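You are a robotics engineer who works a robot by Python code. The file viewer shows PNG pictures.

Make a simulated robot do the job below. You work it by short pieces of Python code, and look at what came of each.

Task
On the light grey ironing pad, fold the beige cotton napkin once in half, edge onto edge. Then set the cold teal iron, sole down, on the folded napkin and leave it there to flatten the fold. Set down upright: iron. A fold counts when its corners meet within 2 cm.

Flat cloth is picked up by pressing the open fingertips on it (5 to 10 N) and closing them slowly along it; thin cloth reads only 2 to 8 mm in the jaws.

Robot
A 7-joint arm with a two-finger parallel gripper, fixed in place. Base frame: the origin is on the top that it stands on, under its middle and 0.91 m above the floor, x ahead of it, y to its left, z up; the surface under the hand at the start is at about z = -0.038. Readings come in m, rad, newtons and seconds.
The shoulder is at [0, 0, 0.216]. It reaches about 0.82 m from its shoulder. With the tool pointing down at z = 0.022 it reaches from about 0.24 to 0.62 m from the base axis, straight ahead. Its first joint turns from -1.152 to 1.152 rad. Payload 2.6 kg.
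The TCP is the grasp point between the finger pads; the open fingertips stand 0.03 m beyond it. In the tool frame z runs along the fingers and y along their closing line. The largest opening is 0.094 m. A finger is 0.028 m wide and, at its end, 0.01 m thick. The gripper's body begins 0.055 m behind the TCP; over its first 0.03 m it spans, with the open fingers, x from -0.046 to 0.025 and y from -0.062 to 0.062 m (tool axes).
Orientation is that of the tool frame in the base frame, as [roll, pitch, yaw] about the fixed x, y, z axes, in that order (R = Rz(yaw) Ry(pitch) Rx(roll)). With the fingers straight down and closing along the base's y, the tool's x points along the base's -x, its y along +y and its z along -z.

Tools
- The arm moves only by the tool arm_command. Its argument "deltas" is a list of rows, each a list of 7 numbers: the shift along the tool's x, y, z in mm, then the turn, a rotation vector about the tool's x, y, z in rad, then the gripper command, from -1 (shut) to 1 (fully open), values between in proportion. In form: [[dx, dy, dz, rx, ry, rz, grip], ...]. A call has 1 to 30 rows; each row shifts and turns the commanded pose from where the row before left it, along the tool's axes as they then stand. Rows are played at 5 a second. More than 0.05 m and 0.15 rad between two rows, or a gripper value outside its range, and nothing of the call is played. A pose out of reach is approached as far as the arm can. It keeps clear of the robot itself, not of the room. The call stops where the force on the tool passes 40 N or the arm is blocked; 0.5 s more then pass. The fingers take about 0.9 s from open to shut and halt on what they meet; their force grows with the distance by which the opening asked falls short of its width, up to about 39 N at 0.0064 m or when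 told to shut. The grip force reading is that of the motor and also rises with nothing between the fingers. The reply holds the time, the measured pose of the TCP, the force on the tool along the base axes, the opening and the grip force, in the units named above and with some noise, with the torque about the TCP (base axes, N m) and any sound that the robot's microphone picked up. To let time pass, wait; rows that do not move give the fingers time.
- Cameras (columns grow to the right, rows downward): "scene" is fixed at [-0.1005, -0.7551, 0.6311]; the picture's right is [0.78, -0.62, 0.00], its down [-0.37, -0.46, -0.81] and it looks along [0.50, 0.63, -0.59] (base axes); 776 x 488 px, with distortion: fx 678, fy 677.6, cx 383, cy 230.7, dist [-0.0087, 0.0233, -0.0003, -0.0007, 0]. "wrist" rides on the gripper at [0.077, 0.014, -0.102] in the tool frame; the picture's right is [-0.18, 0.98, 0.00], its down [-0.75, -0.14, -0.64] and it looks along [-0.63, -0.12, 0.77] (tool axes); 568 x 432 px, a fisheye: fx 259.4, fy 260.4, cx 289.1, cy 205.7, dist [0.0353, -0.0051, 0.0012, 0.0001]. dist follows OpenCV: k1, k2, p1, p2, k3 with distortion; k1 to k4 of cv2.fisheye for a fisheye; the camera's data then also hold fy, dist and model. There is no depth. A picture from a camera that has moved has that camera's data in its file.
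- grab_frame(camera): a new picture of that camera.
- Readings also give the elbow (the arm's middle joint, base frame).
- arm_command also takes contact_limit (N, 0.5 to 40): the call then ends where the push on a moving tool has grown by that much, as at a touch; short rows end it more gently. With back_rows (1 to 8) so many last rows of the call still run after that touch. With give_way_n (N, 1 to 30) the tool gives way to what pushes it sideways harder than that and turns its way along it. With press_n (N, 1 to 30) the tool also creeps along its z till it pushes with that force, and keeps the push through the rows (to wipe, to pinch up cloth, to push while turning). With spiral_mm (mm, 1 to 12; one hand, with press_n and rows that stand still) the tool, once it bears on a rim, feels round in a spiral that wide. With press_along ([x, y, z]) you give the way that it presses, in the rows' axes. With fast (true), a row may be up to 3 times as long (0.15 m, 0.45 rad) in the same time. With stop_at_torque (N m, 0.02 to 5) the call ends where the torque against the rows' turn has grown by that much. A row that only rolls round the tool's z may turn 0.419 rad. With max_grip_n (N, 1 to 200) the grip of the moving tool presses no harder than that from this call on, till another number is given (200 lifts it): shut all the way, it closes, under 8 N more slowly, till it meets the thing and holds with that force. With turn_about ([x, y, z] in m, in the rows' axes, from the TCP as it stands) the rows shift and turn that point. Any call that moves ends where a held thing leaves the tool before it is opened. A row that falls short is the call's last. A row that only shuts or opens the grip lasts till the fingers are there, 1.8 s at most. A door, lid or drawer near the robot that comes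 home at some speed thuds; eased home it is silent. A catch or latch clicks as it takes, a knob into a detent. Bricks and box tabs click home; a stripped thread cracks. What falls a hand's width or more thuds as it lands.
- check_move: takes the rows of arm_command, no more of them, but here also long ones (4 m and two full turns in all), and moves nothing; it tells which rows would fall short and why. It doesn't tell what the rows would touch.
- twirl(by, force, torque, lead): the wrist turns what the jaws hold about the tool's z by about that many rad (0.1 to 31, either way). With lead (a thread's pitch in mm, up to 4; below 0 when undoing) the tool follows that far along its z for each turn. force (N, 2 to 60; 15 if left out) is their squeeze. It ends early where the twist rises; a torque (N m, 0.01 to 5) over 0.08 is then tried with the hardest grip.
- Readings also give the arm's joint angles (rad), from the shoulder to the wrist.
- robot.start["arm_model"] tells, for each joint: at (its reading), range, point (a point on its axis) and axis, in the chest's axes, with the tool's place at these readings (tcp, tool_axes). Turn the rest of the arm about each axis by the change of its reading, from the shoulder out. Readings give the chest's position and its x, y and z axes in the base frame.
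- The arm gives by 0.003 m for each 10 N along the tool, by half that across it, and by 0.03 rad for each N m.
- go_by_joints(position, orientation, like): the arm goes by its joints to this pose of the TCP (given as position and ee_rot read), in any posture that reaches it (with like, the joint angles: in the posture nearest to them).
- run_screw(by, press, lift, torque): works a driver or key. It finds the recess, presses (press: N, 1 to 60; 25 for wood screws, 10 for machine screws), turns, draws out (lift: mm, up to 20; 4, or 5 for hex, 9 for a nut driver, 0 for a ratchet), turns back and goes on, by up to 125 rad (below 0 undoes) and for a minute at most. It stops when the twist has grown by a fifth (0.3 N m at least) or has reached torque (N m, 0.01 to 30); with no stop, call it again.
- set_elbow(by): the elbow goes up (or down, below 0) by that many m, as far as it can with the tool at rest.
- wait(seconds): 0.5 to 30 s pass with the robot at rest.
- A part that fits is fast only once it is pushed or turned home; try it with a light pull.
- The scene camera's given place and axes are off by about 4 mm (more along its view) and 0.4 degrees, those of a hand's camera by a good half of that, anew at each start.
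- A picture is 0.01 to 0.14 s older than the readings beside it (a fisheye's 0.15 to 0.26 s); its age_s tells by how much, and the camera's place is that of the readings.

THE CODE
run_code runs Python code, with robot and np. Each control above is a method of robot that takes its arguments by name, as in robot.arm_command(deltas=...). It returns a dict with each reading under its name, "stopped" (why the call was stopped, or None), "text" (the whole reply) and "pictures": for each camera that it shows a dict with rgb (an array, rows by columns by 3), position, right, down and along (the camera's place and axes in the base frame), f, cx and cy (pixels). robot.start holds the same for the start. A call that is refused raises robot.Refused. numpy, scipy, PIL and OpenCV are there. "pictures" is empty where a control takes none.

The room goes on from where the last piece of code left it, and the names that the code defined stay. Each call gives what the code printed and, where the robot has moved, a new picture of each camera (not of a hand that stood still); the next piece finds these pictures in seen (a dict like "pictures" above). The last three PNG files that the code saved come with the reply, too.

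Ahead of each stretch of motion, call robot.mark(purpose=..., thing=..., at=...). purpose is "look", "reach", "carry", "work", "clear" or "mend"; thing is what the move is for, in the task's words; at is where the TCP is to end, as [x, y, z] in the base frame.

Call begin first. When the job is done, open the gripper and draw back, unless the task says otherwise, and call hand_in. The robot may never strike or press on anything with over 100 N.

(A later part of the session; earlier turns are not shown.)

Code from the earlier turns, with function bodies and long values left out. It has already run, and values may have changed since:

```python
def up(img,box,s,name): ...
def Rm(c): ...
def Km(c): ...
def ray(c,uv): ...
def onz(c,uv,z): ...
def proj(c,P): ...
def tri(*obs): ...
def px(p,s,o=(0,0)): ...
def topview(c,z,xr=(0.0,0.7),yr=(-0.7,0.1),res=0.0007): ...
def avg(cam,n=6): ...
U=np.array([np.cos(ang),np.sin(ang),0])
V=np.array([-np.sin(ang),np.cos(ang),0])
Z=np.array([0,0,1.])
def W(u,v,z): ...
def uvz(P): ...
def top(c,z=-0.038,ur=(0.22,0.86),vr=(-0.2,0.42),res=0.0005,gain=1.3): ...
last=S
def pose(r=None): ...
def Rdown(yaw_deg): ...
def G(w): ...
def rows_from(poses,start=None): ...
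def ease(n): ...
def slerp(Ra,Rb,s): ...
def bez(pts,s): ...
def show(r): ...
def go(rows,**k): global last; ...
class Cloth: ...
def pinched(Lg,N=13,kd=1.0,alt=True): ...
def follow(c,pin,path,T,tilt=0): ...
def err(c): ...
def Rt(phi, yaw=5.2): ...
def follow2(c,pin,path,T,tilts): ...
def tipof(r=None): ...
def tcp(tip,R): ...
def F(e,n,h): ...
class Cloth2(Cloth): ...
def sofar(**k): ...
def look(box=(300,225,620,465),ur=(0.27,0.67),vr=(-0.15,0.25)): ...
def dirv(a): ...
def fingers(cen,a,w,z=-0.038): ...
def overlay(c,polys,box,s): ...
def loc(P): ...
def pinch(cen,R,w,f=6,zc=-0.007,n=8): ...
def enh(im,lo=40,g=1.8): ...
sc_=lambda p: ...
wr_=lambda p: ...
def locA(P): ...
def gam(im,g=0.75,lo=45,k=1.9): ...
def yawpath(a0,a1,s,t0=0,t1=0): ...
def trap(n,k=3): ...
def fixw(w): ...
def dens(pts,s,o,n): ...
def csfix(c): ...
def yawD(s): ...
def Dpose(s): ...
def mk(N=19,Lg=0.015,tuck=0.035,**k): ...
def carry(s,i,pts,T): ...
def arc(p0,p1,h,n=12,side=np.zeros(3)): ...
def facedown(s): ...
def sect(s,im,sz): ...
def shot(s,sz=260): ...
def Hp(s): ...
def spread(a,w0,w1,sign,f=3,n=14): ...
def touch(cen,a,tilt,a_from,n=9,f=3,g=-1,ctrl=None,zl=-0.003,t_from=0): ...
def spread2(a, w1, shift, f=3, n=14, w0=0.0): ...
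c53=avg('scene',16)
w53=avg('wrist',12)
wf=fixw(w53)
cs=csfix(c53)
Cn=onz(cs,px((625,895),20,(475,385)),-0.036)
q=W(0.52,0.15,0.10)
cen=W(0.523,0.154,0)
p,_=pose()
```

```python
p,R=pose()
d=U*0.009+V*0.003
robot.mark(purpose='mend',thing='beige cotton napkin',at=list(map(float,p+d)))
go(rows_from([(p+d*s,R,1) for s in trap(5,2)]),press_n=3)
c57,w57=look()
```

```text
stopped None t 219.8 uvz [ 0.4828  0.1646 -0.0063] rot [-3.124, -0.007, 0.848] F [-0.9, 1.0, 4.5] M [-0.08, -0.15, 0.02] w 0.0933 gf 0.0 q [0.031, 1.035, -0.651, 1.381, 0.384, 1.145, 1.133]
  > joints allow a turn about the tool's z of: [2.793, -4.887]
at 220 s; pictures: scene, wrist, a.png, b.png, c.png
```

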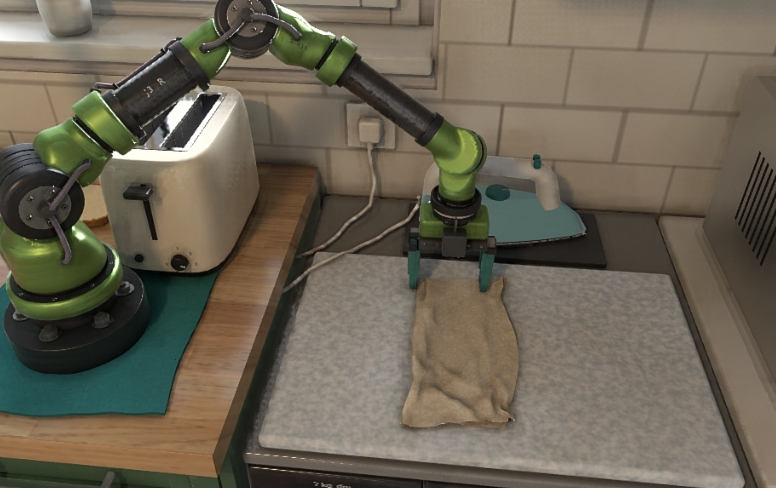

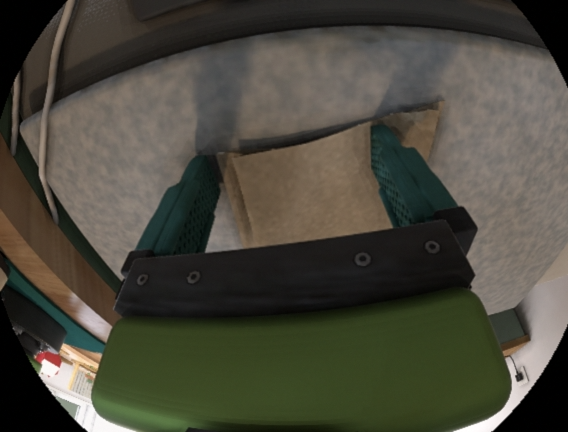

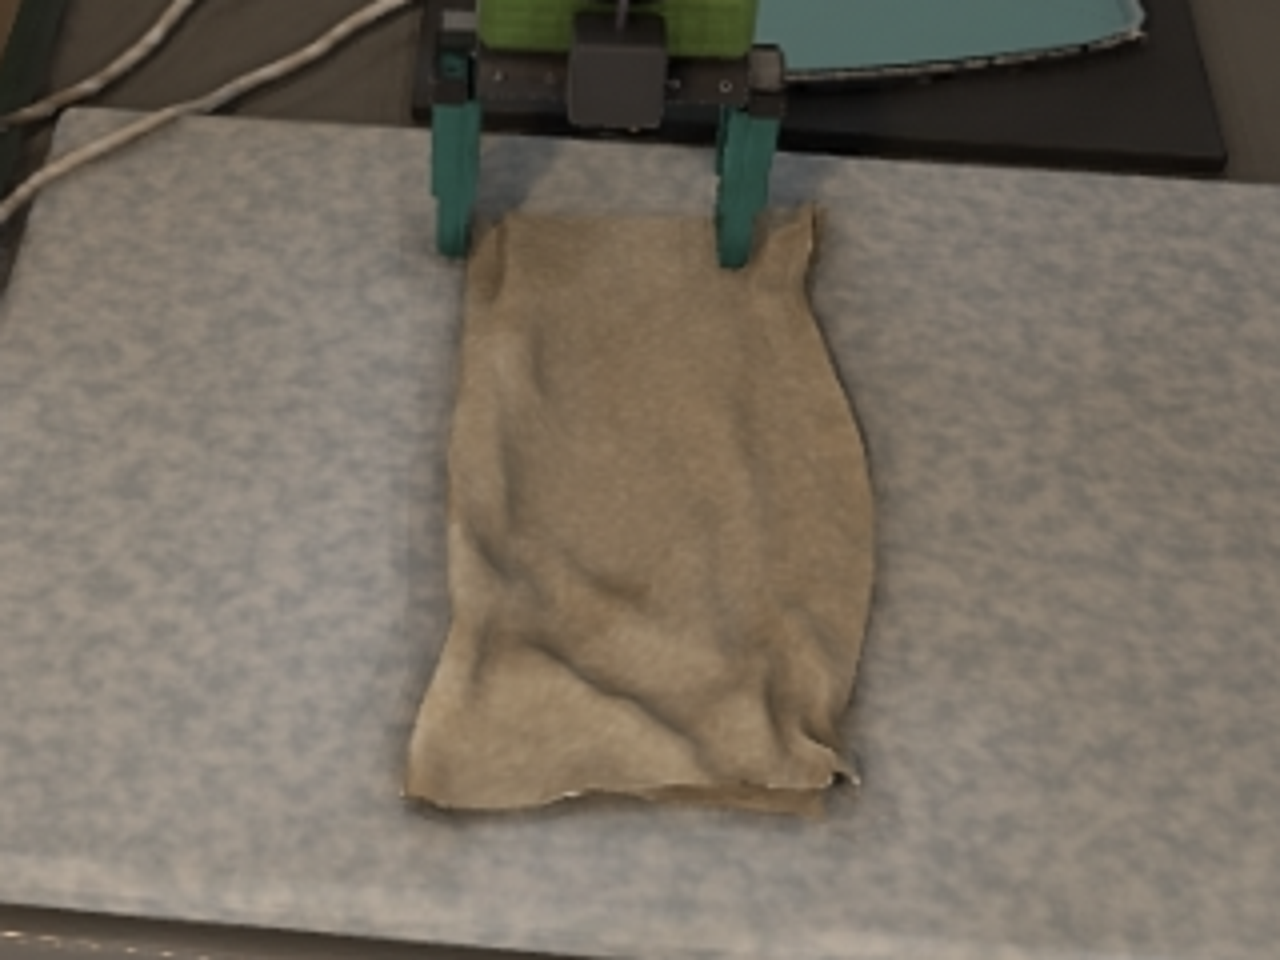

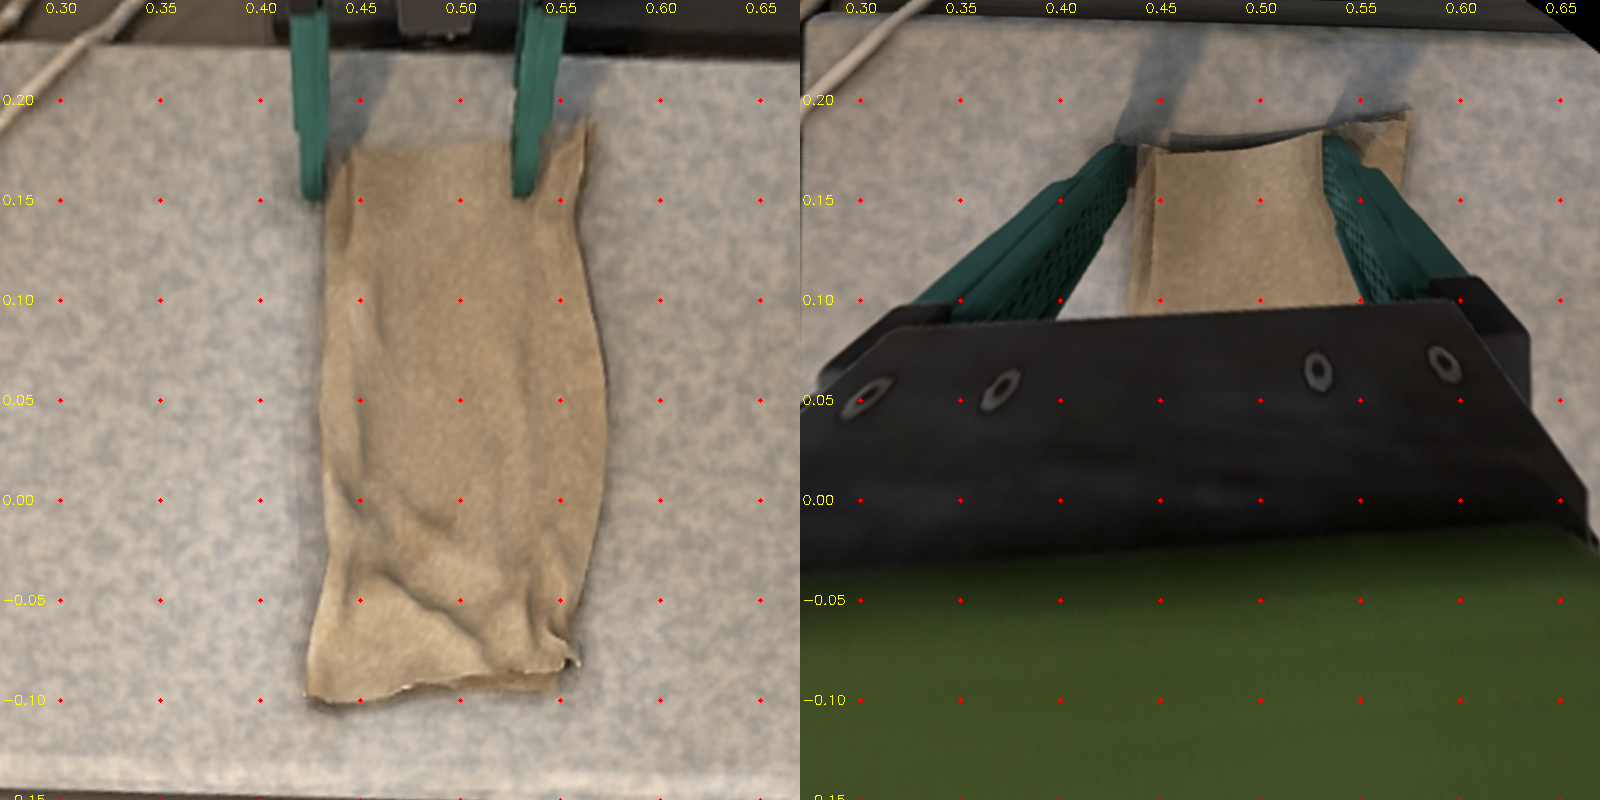

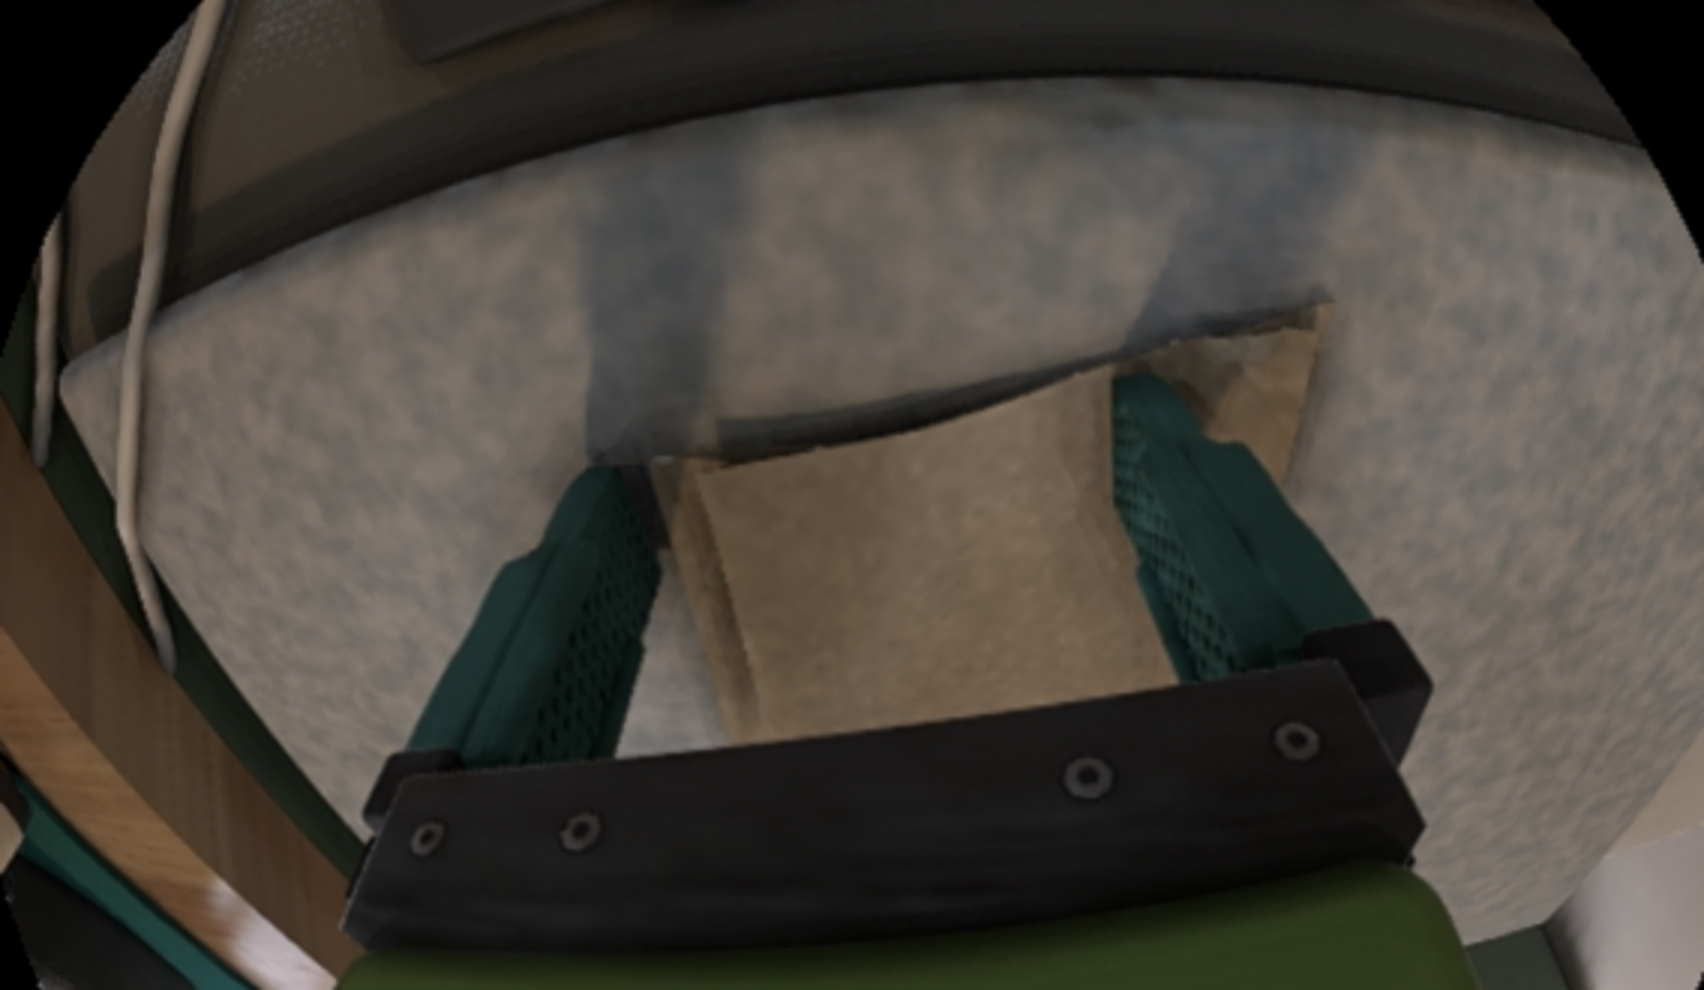

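```python
p,R=pose()
cen=W(0.530,-0.050,0.0)
robot.mark(purpose='mend',thing='beige cotton napkin',at=list(map(float,cen+Z*0.03)))
ctrl=[p+Z*0.012,p+Z*0.07,cen+Z*0.07,cen+Z*0.03]
rows=[(p+Z*0.004,R,1),(p+Z*0.012,R,1)]
S=trap(10,2)
rows+=[(bez(ctrl,s),yawpath(-178,-170,s,-1.2,0),1 if s<0.15 else -1) for s in S]
rr=rows_from(rows); print(robot.check_move(deltas=rr)['text'][:300])
go(rr)
c58,w58=look()
```

```text
every row is in reach
stopped None t 222.7 uvz [ 0.532  -0.0493  0.03  ] rot [-3.134, -0.001, 0.991] F [0.0, -0.6, -0.3] M [-0.04, -0.01, 0.03] w 0.0003 gf 29.7 q [0.497, 1.009, -0.62, 1.257, 0.248, 1.251, 0.621]
  > joints allow a turn about the tool's z of: [3.316, -4.189]
at 223 s; pictures: scene, wrist, a.png, b.png, c.png
```

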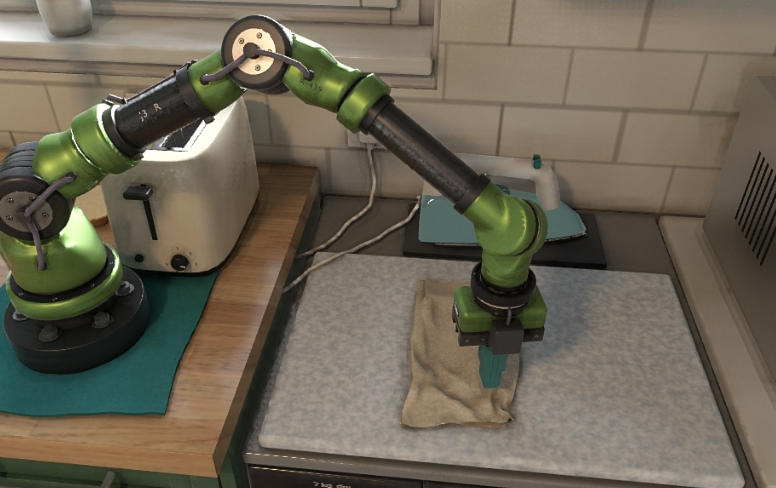

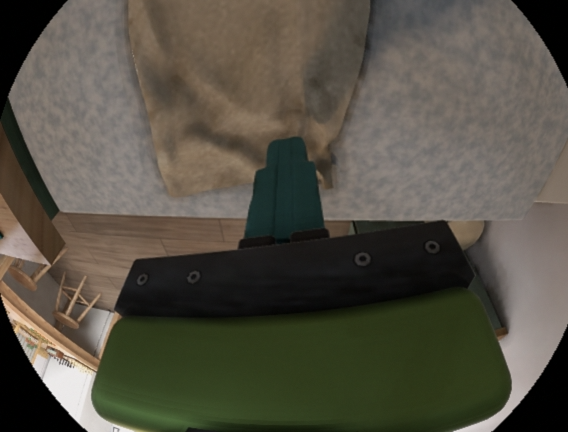

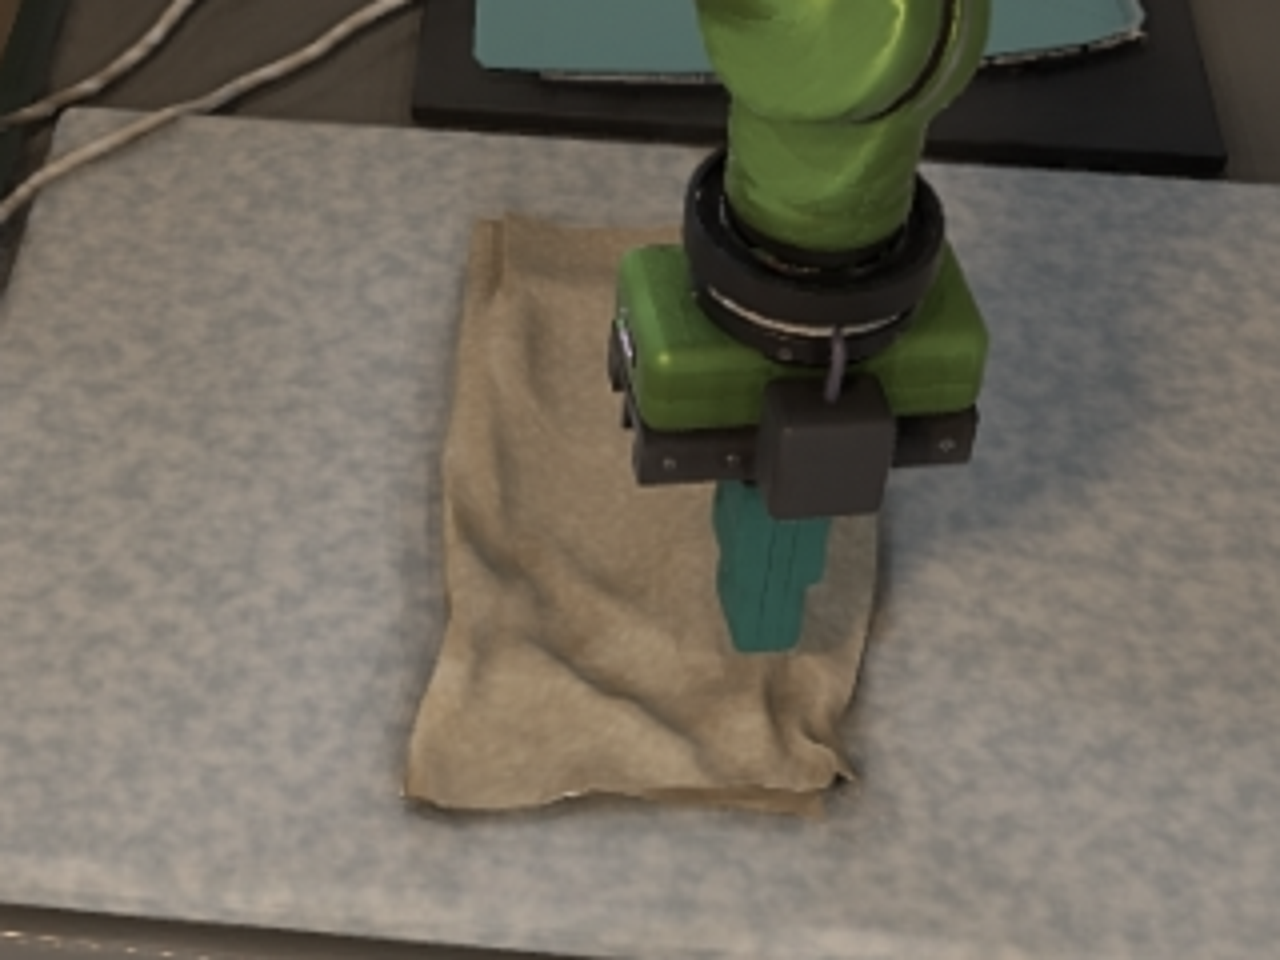

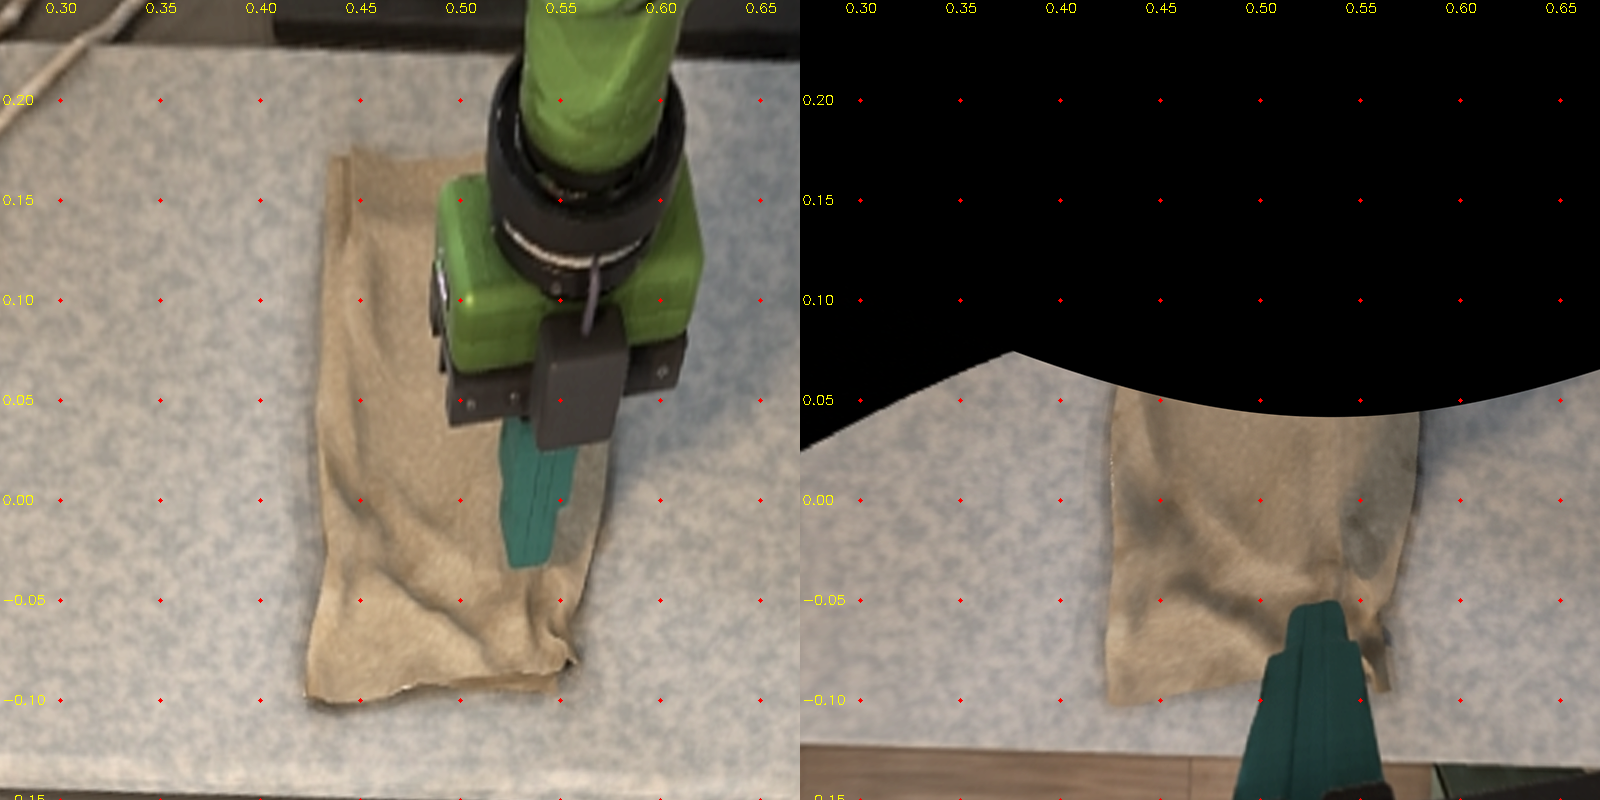

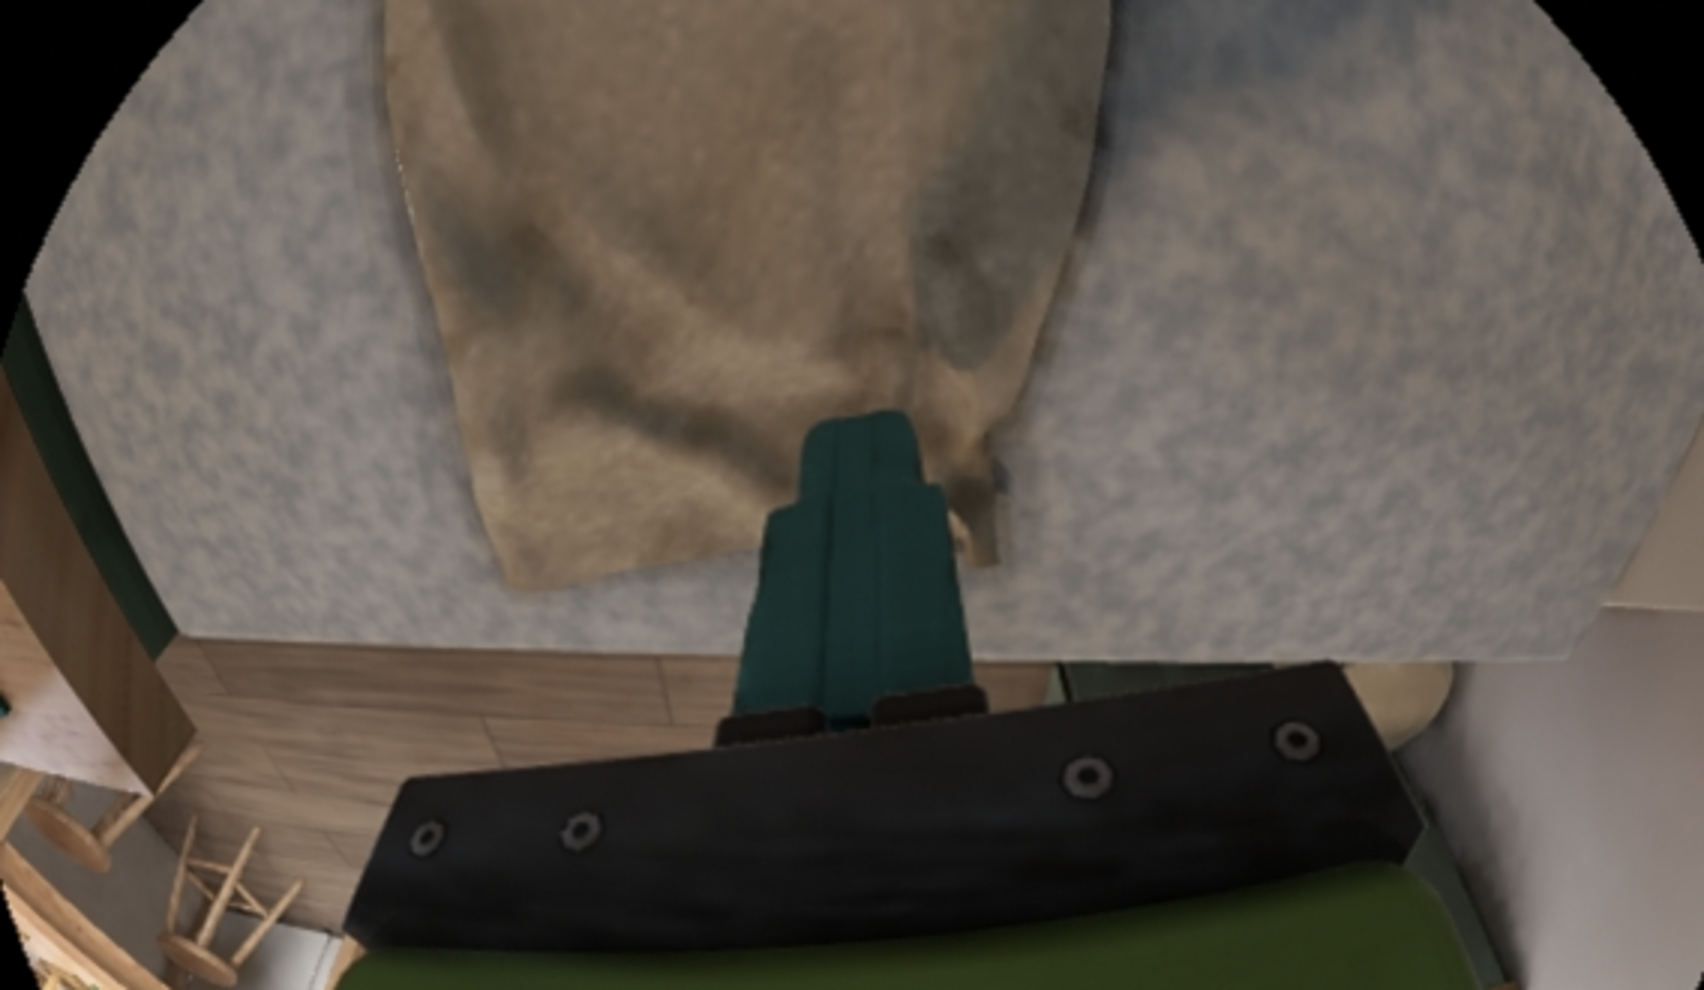

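```python
w58f=fixw(w58); c58f=csfix(c58)
c58b=avg('scene',8); w58b=avg('wrist',8)
up(gam(c58b['rgb']),(470,385,530,440),16,'a.png')
up(gam(w58b['rgb']),(295,125,365,205),12,'b.png')
D,e=tri((c58f,px((858,783),4,(300,225))),(w58f,px((999,566),3)))
print(uvz(D),e)
print(uvz(onz(c58f,px((820,817),4,(300,225)),-0.036)))
```

```text
[ 0.5617 -0.0892 -0.0259] [0.0002 0.0002]
[ 0.551  -0.0945 -0.036 ]
at 223 s; pictures: a.png, b.png
```

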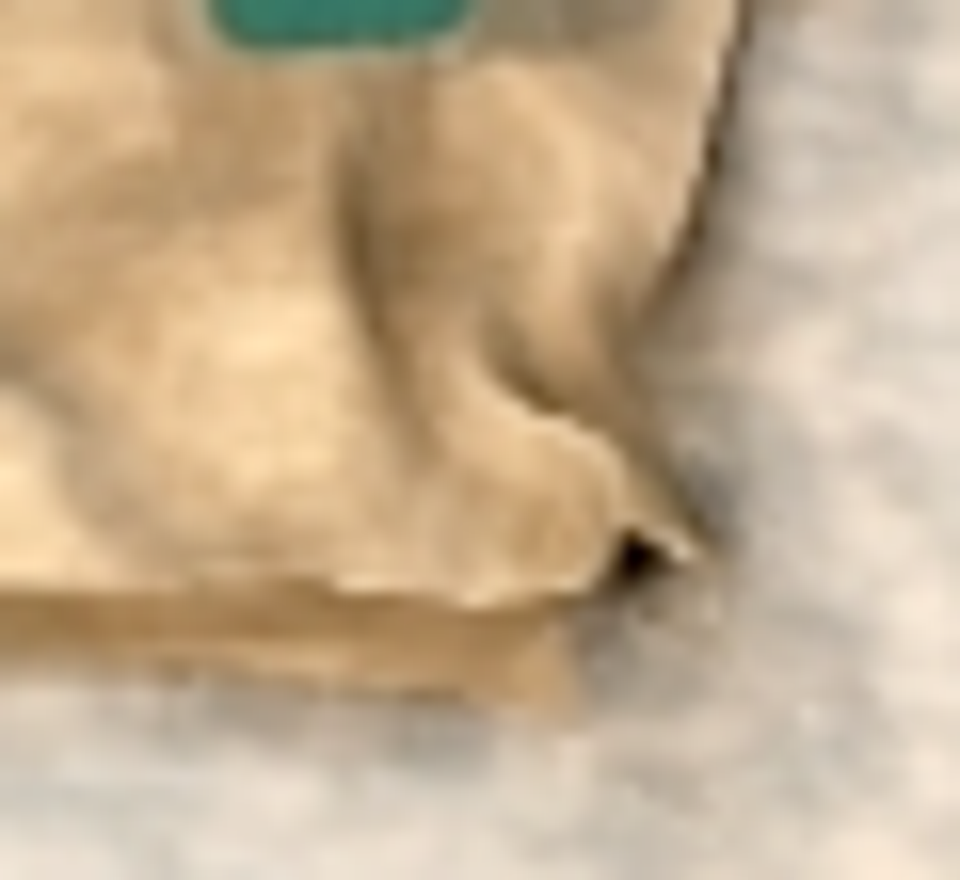

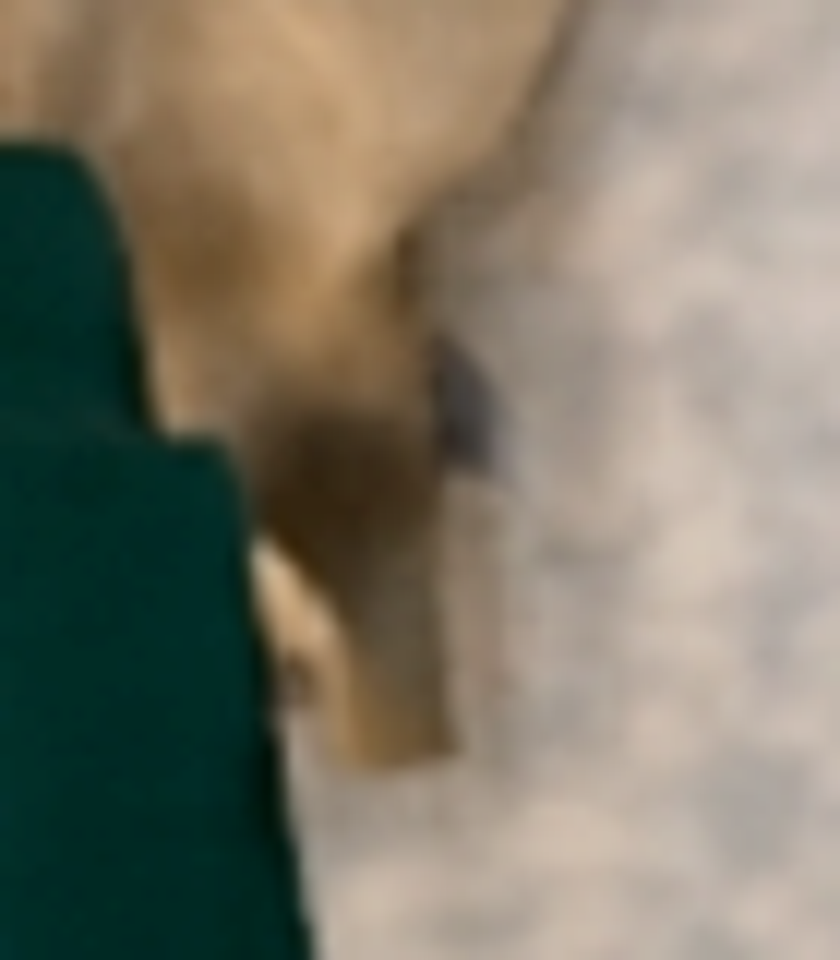

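```python
p,R=pose()
cen=W(0.528,-0.060,0.0)
touch(cen,-170,0,-170,n=4,ctrl=[p,cen+Z*0.02,cen+Z*0.006])
c59,w59=look()
```

```text
stopped None t 224.1 uvz [ 0.5262 -0.0616 -0.0026] rot [3.139, 0.003, 0.993] F [-0.6, -0.3, -0.1] M [-0.03, 0.0, -0.01] w 0.0003 gf 30.1 q [0.527, 1.056, -0.593, 1.279, 0.307, 1.155, 0.611]
  > joints allow a turn about the tool's z of: [2.967, -4.189]
stopped None t 225.2 uvz [ 0.5271 -0.0604 -0.0071] rot [3.139, 0.0, 0.991] F [-1.8, 1.6, 4.9] M [0.02, 0.06, 0.01] w 0.0003 gf 30.2 q [0.531, 1.065, -0.59, 1.276, 0.312, 1.152, 0.611]
  > mean force: [-0.18, 0.41, 1.15]
  > joints allow a turn about the tool's z of: [2.967, -4.189]
at 225 s; pictures: scene, wrist, a.png, b.png, c.png
```

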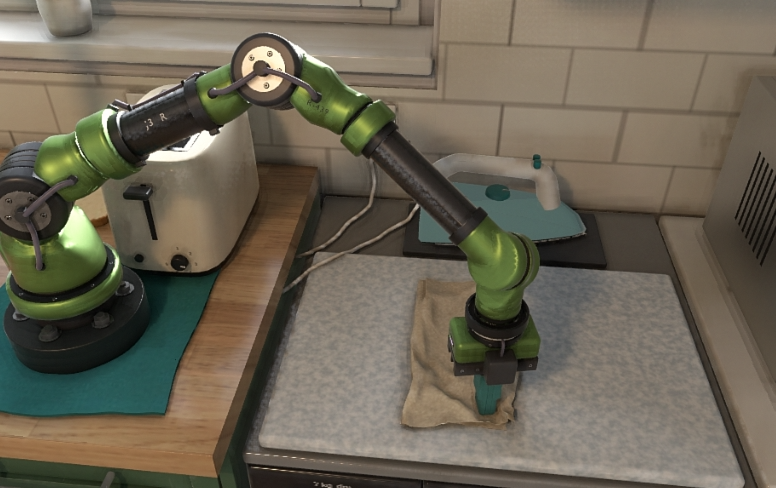

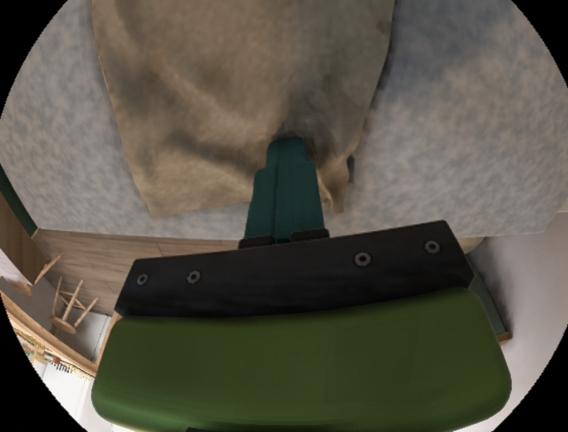

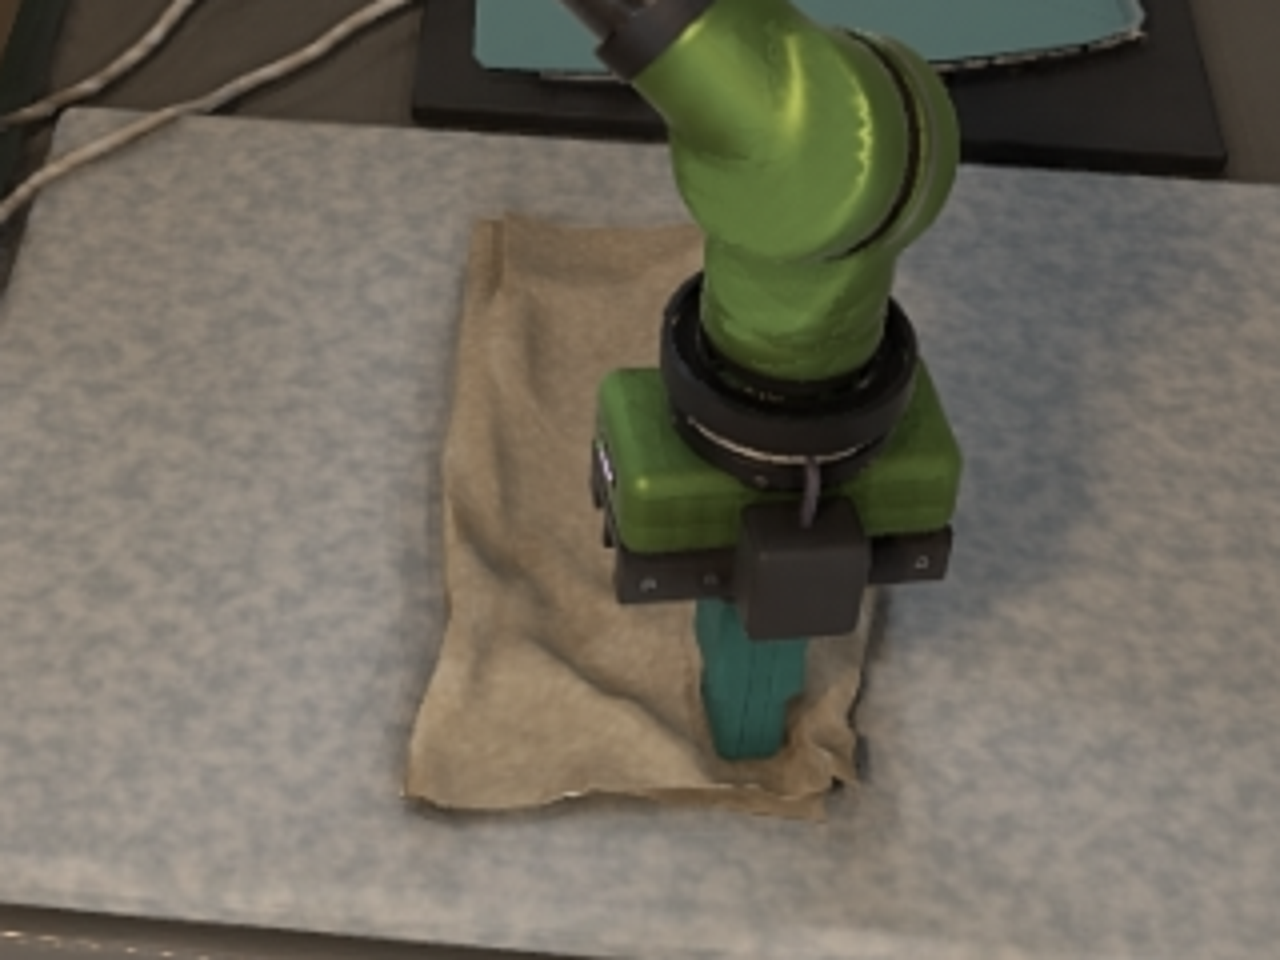

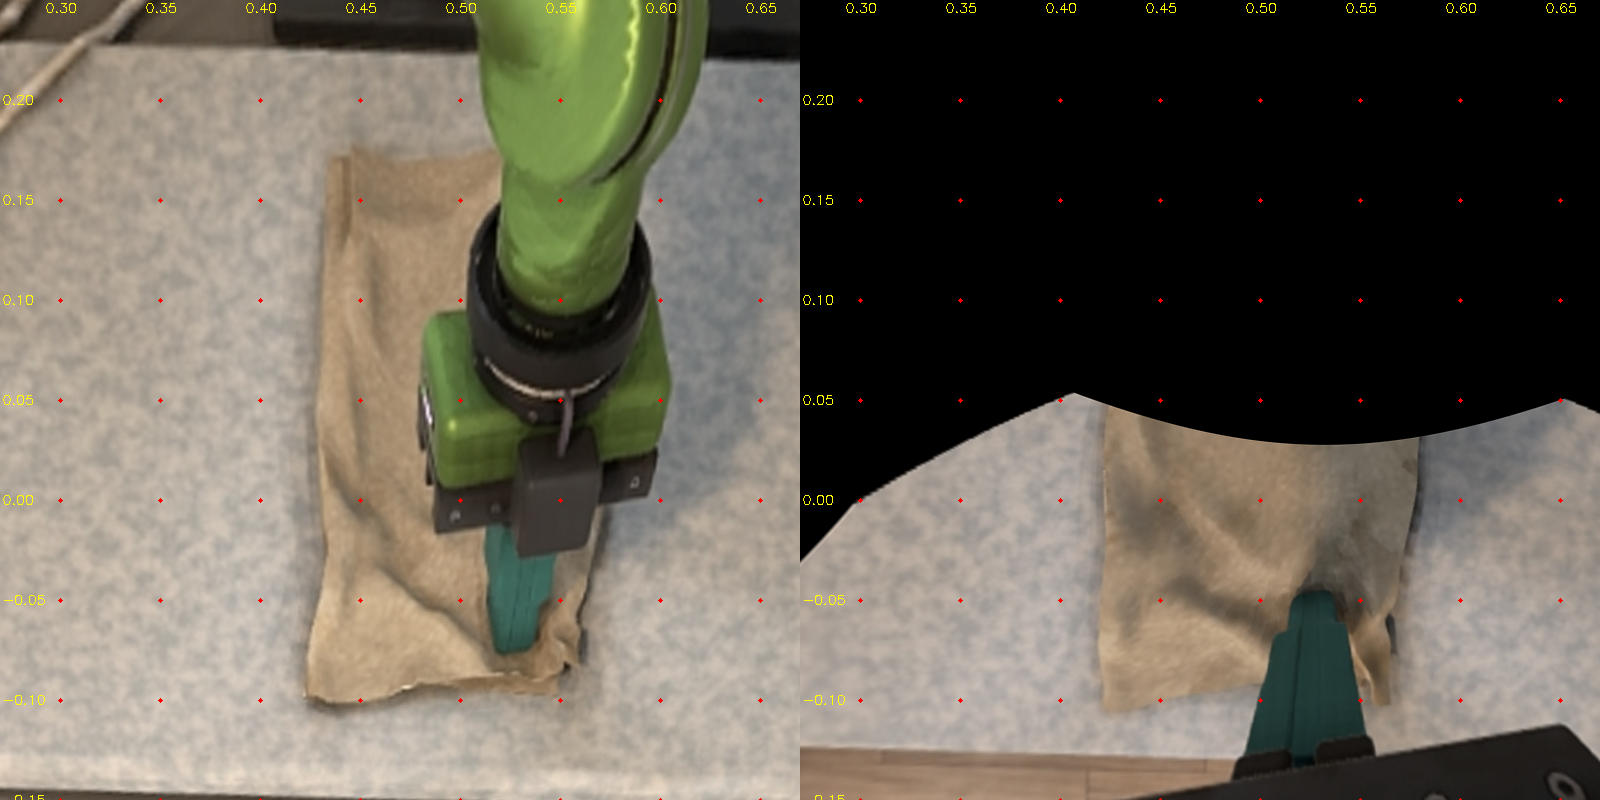

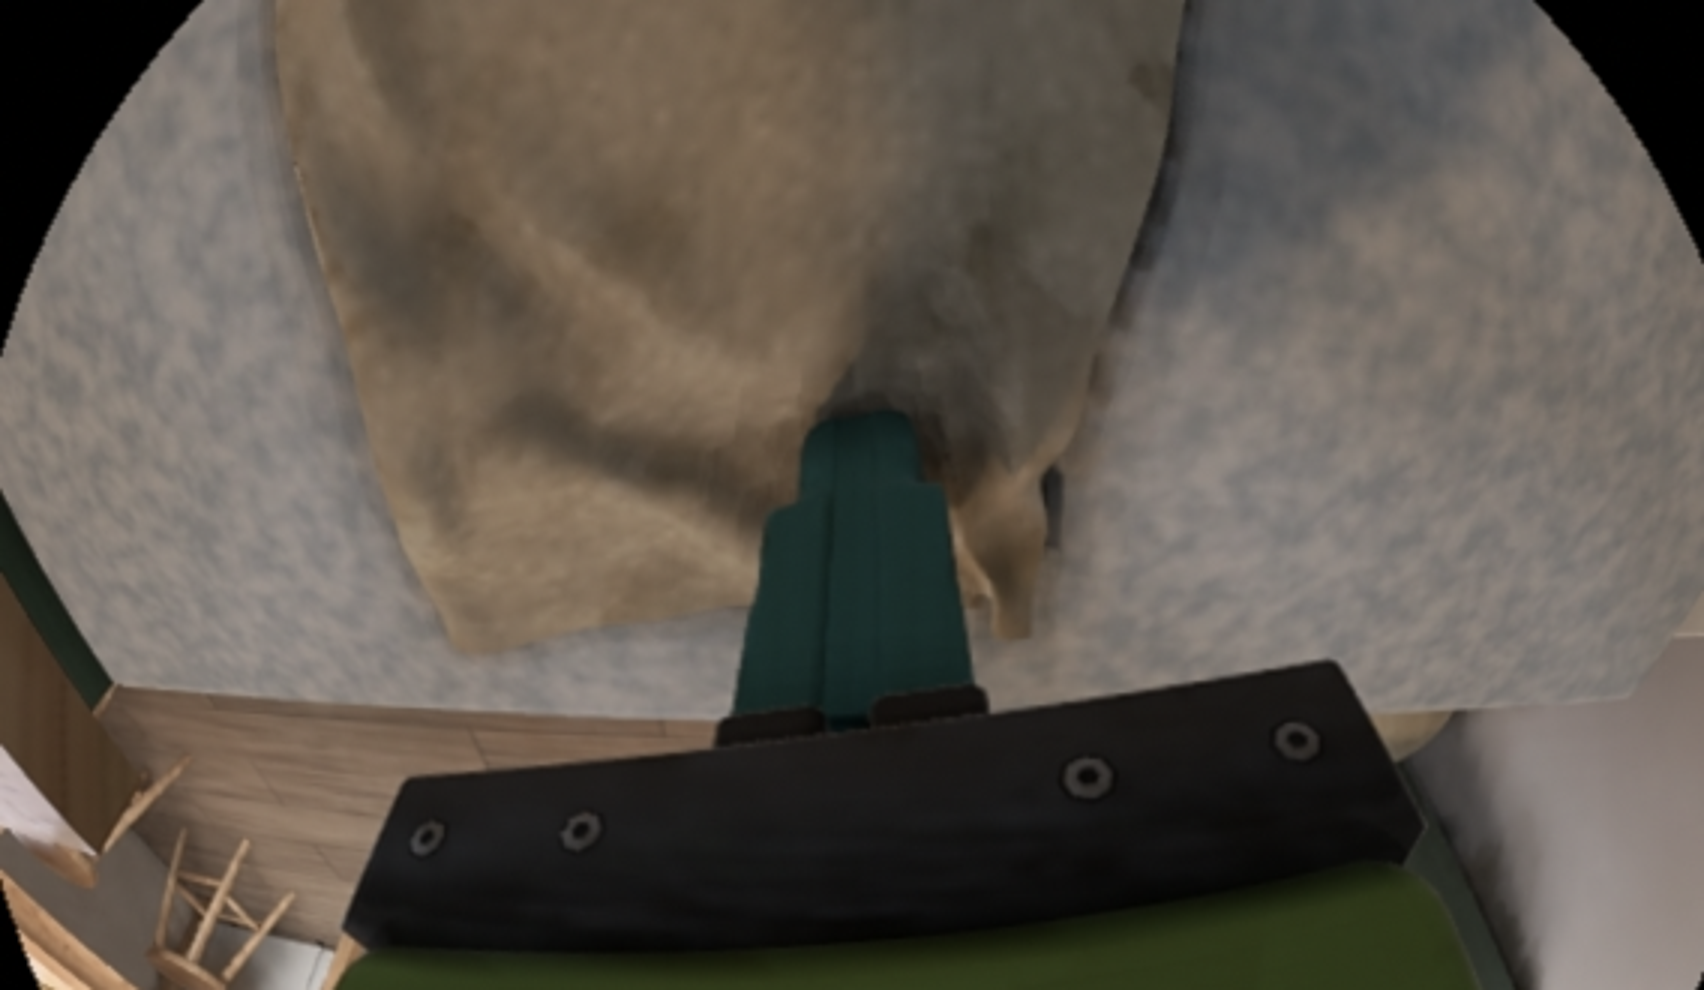

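```python
p,R=pose()
d=-U*0.011-V*0.004
robot.mark(purpose='mend',thing='beige cotton napkin',at=list(map(float,p+d)))
go(rows_from([(p+d*s,R,-1) for s in trap(5,2)]),press_n=3)
c60,w60=look()
```

```text
stopped None t 226.5 uvz [ 0.5176 -0.0663 -0.0065] rot [3.135, -0.001, 0.993] F [0.6, -0.1, 3.2] M [-0.03, -0.03, 0.0] w 0.0003 gf 30.7 q [0.527, 1.035, -0.588, 1.337, 0.326, 1.115, 0.597]
  > joints allow a turn about the tool's z of: [2.967, -4.189]
at 226 s; pictures: scene, wrist, a.png, b.png, c.png
```

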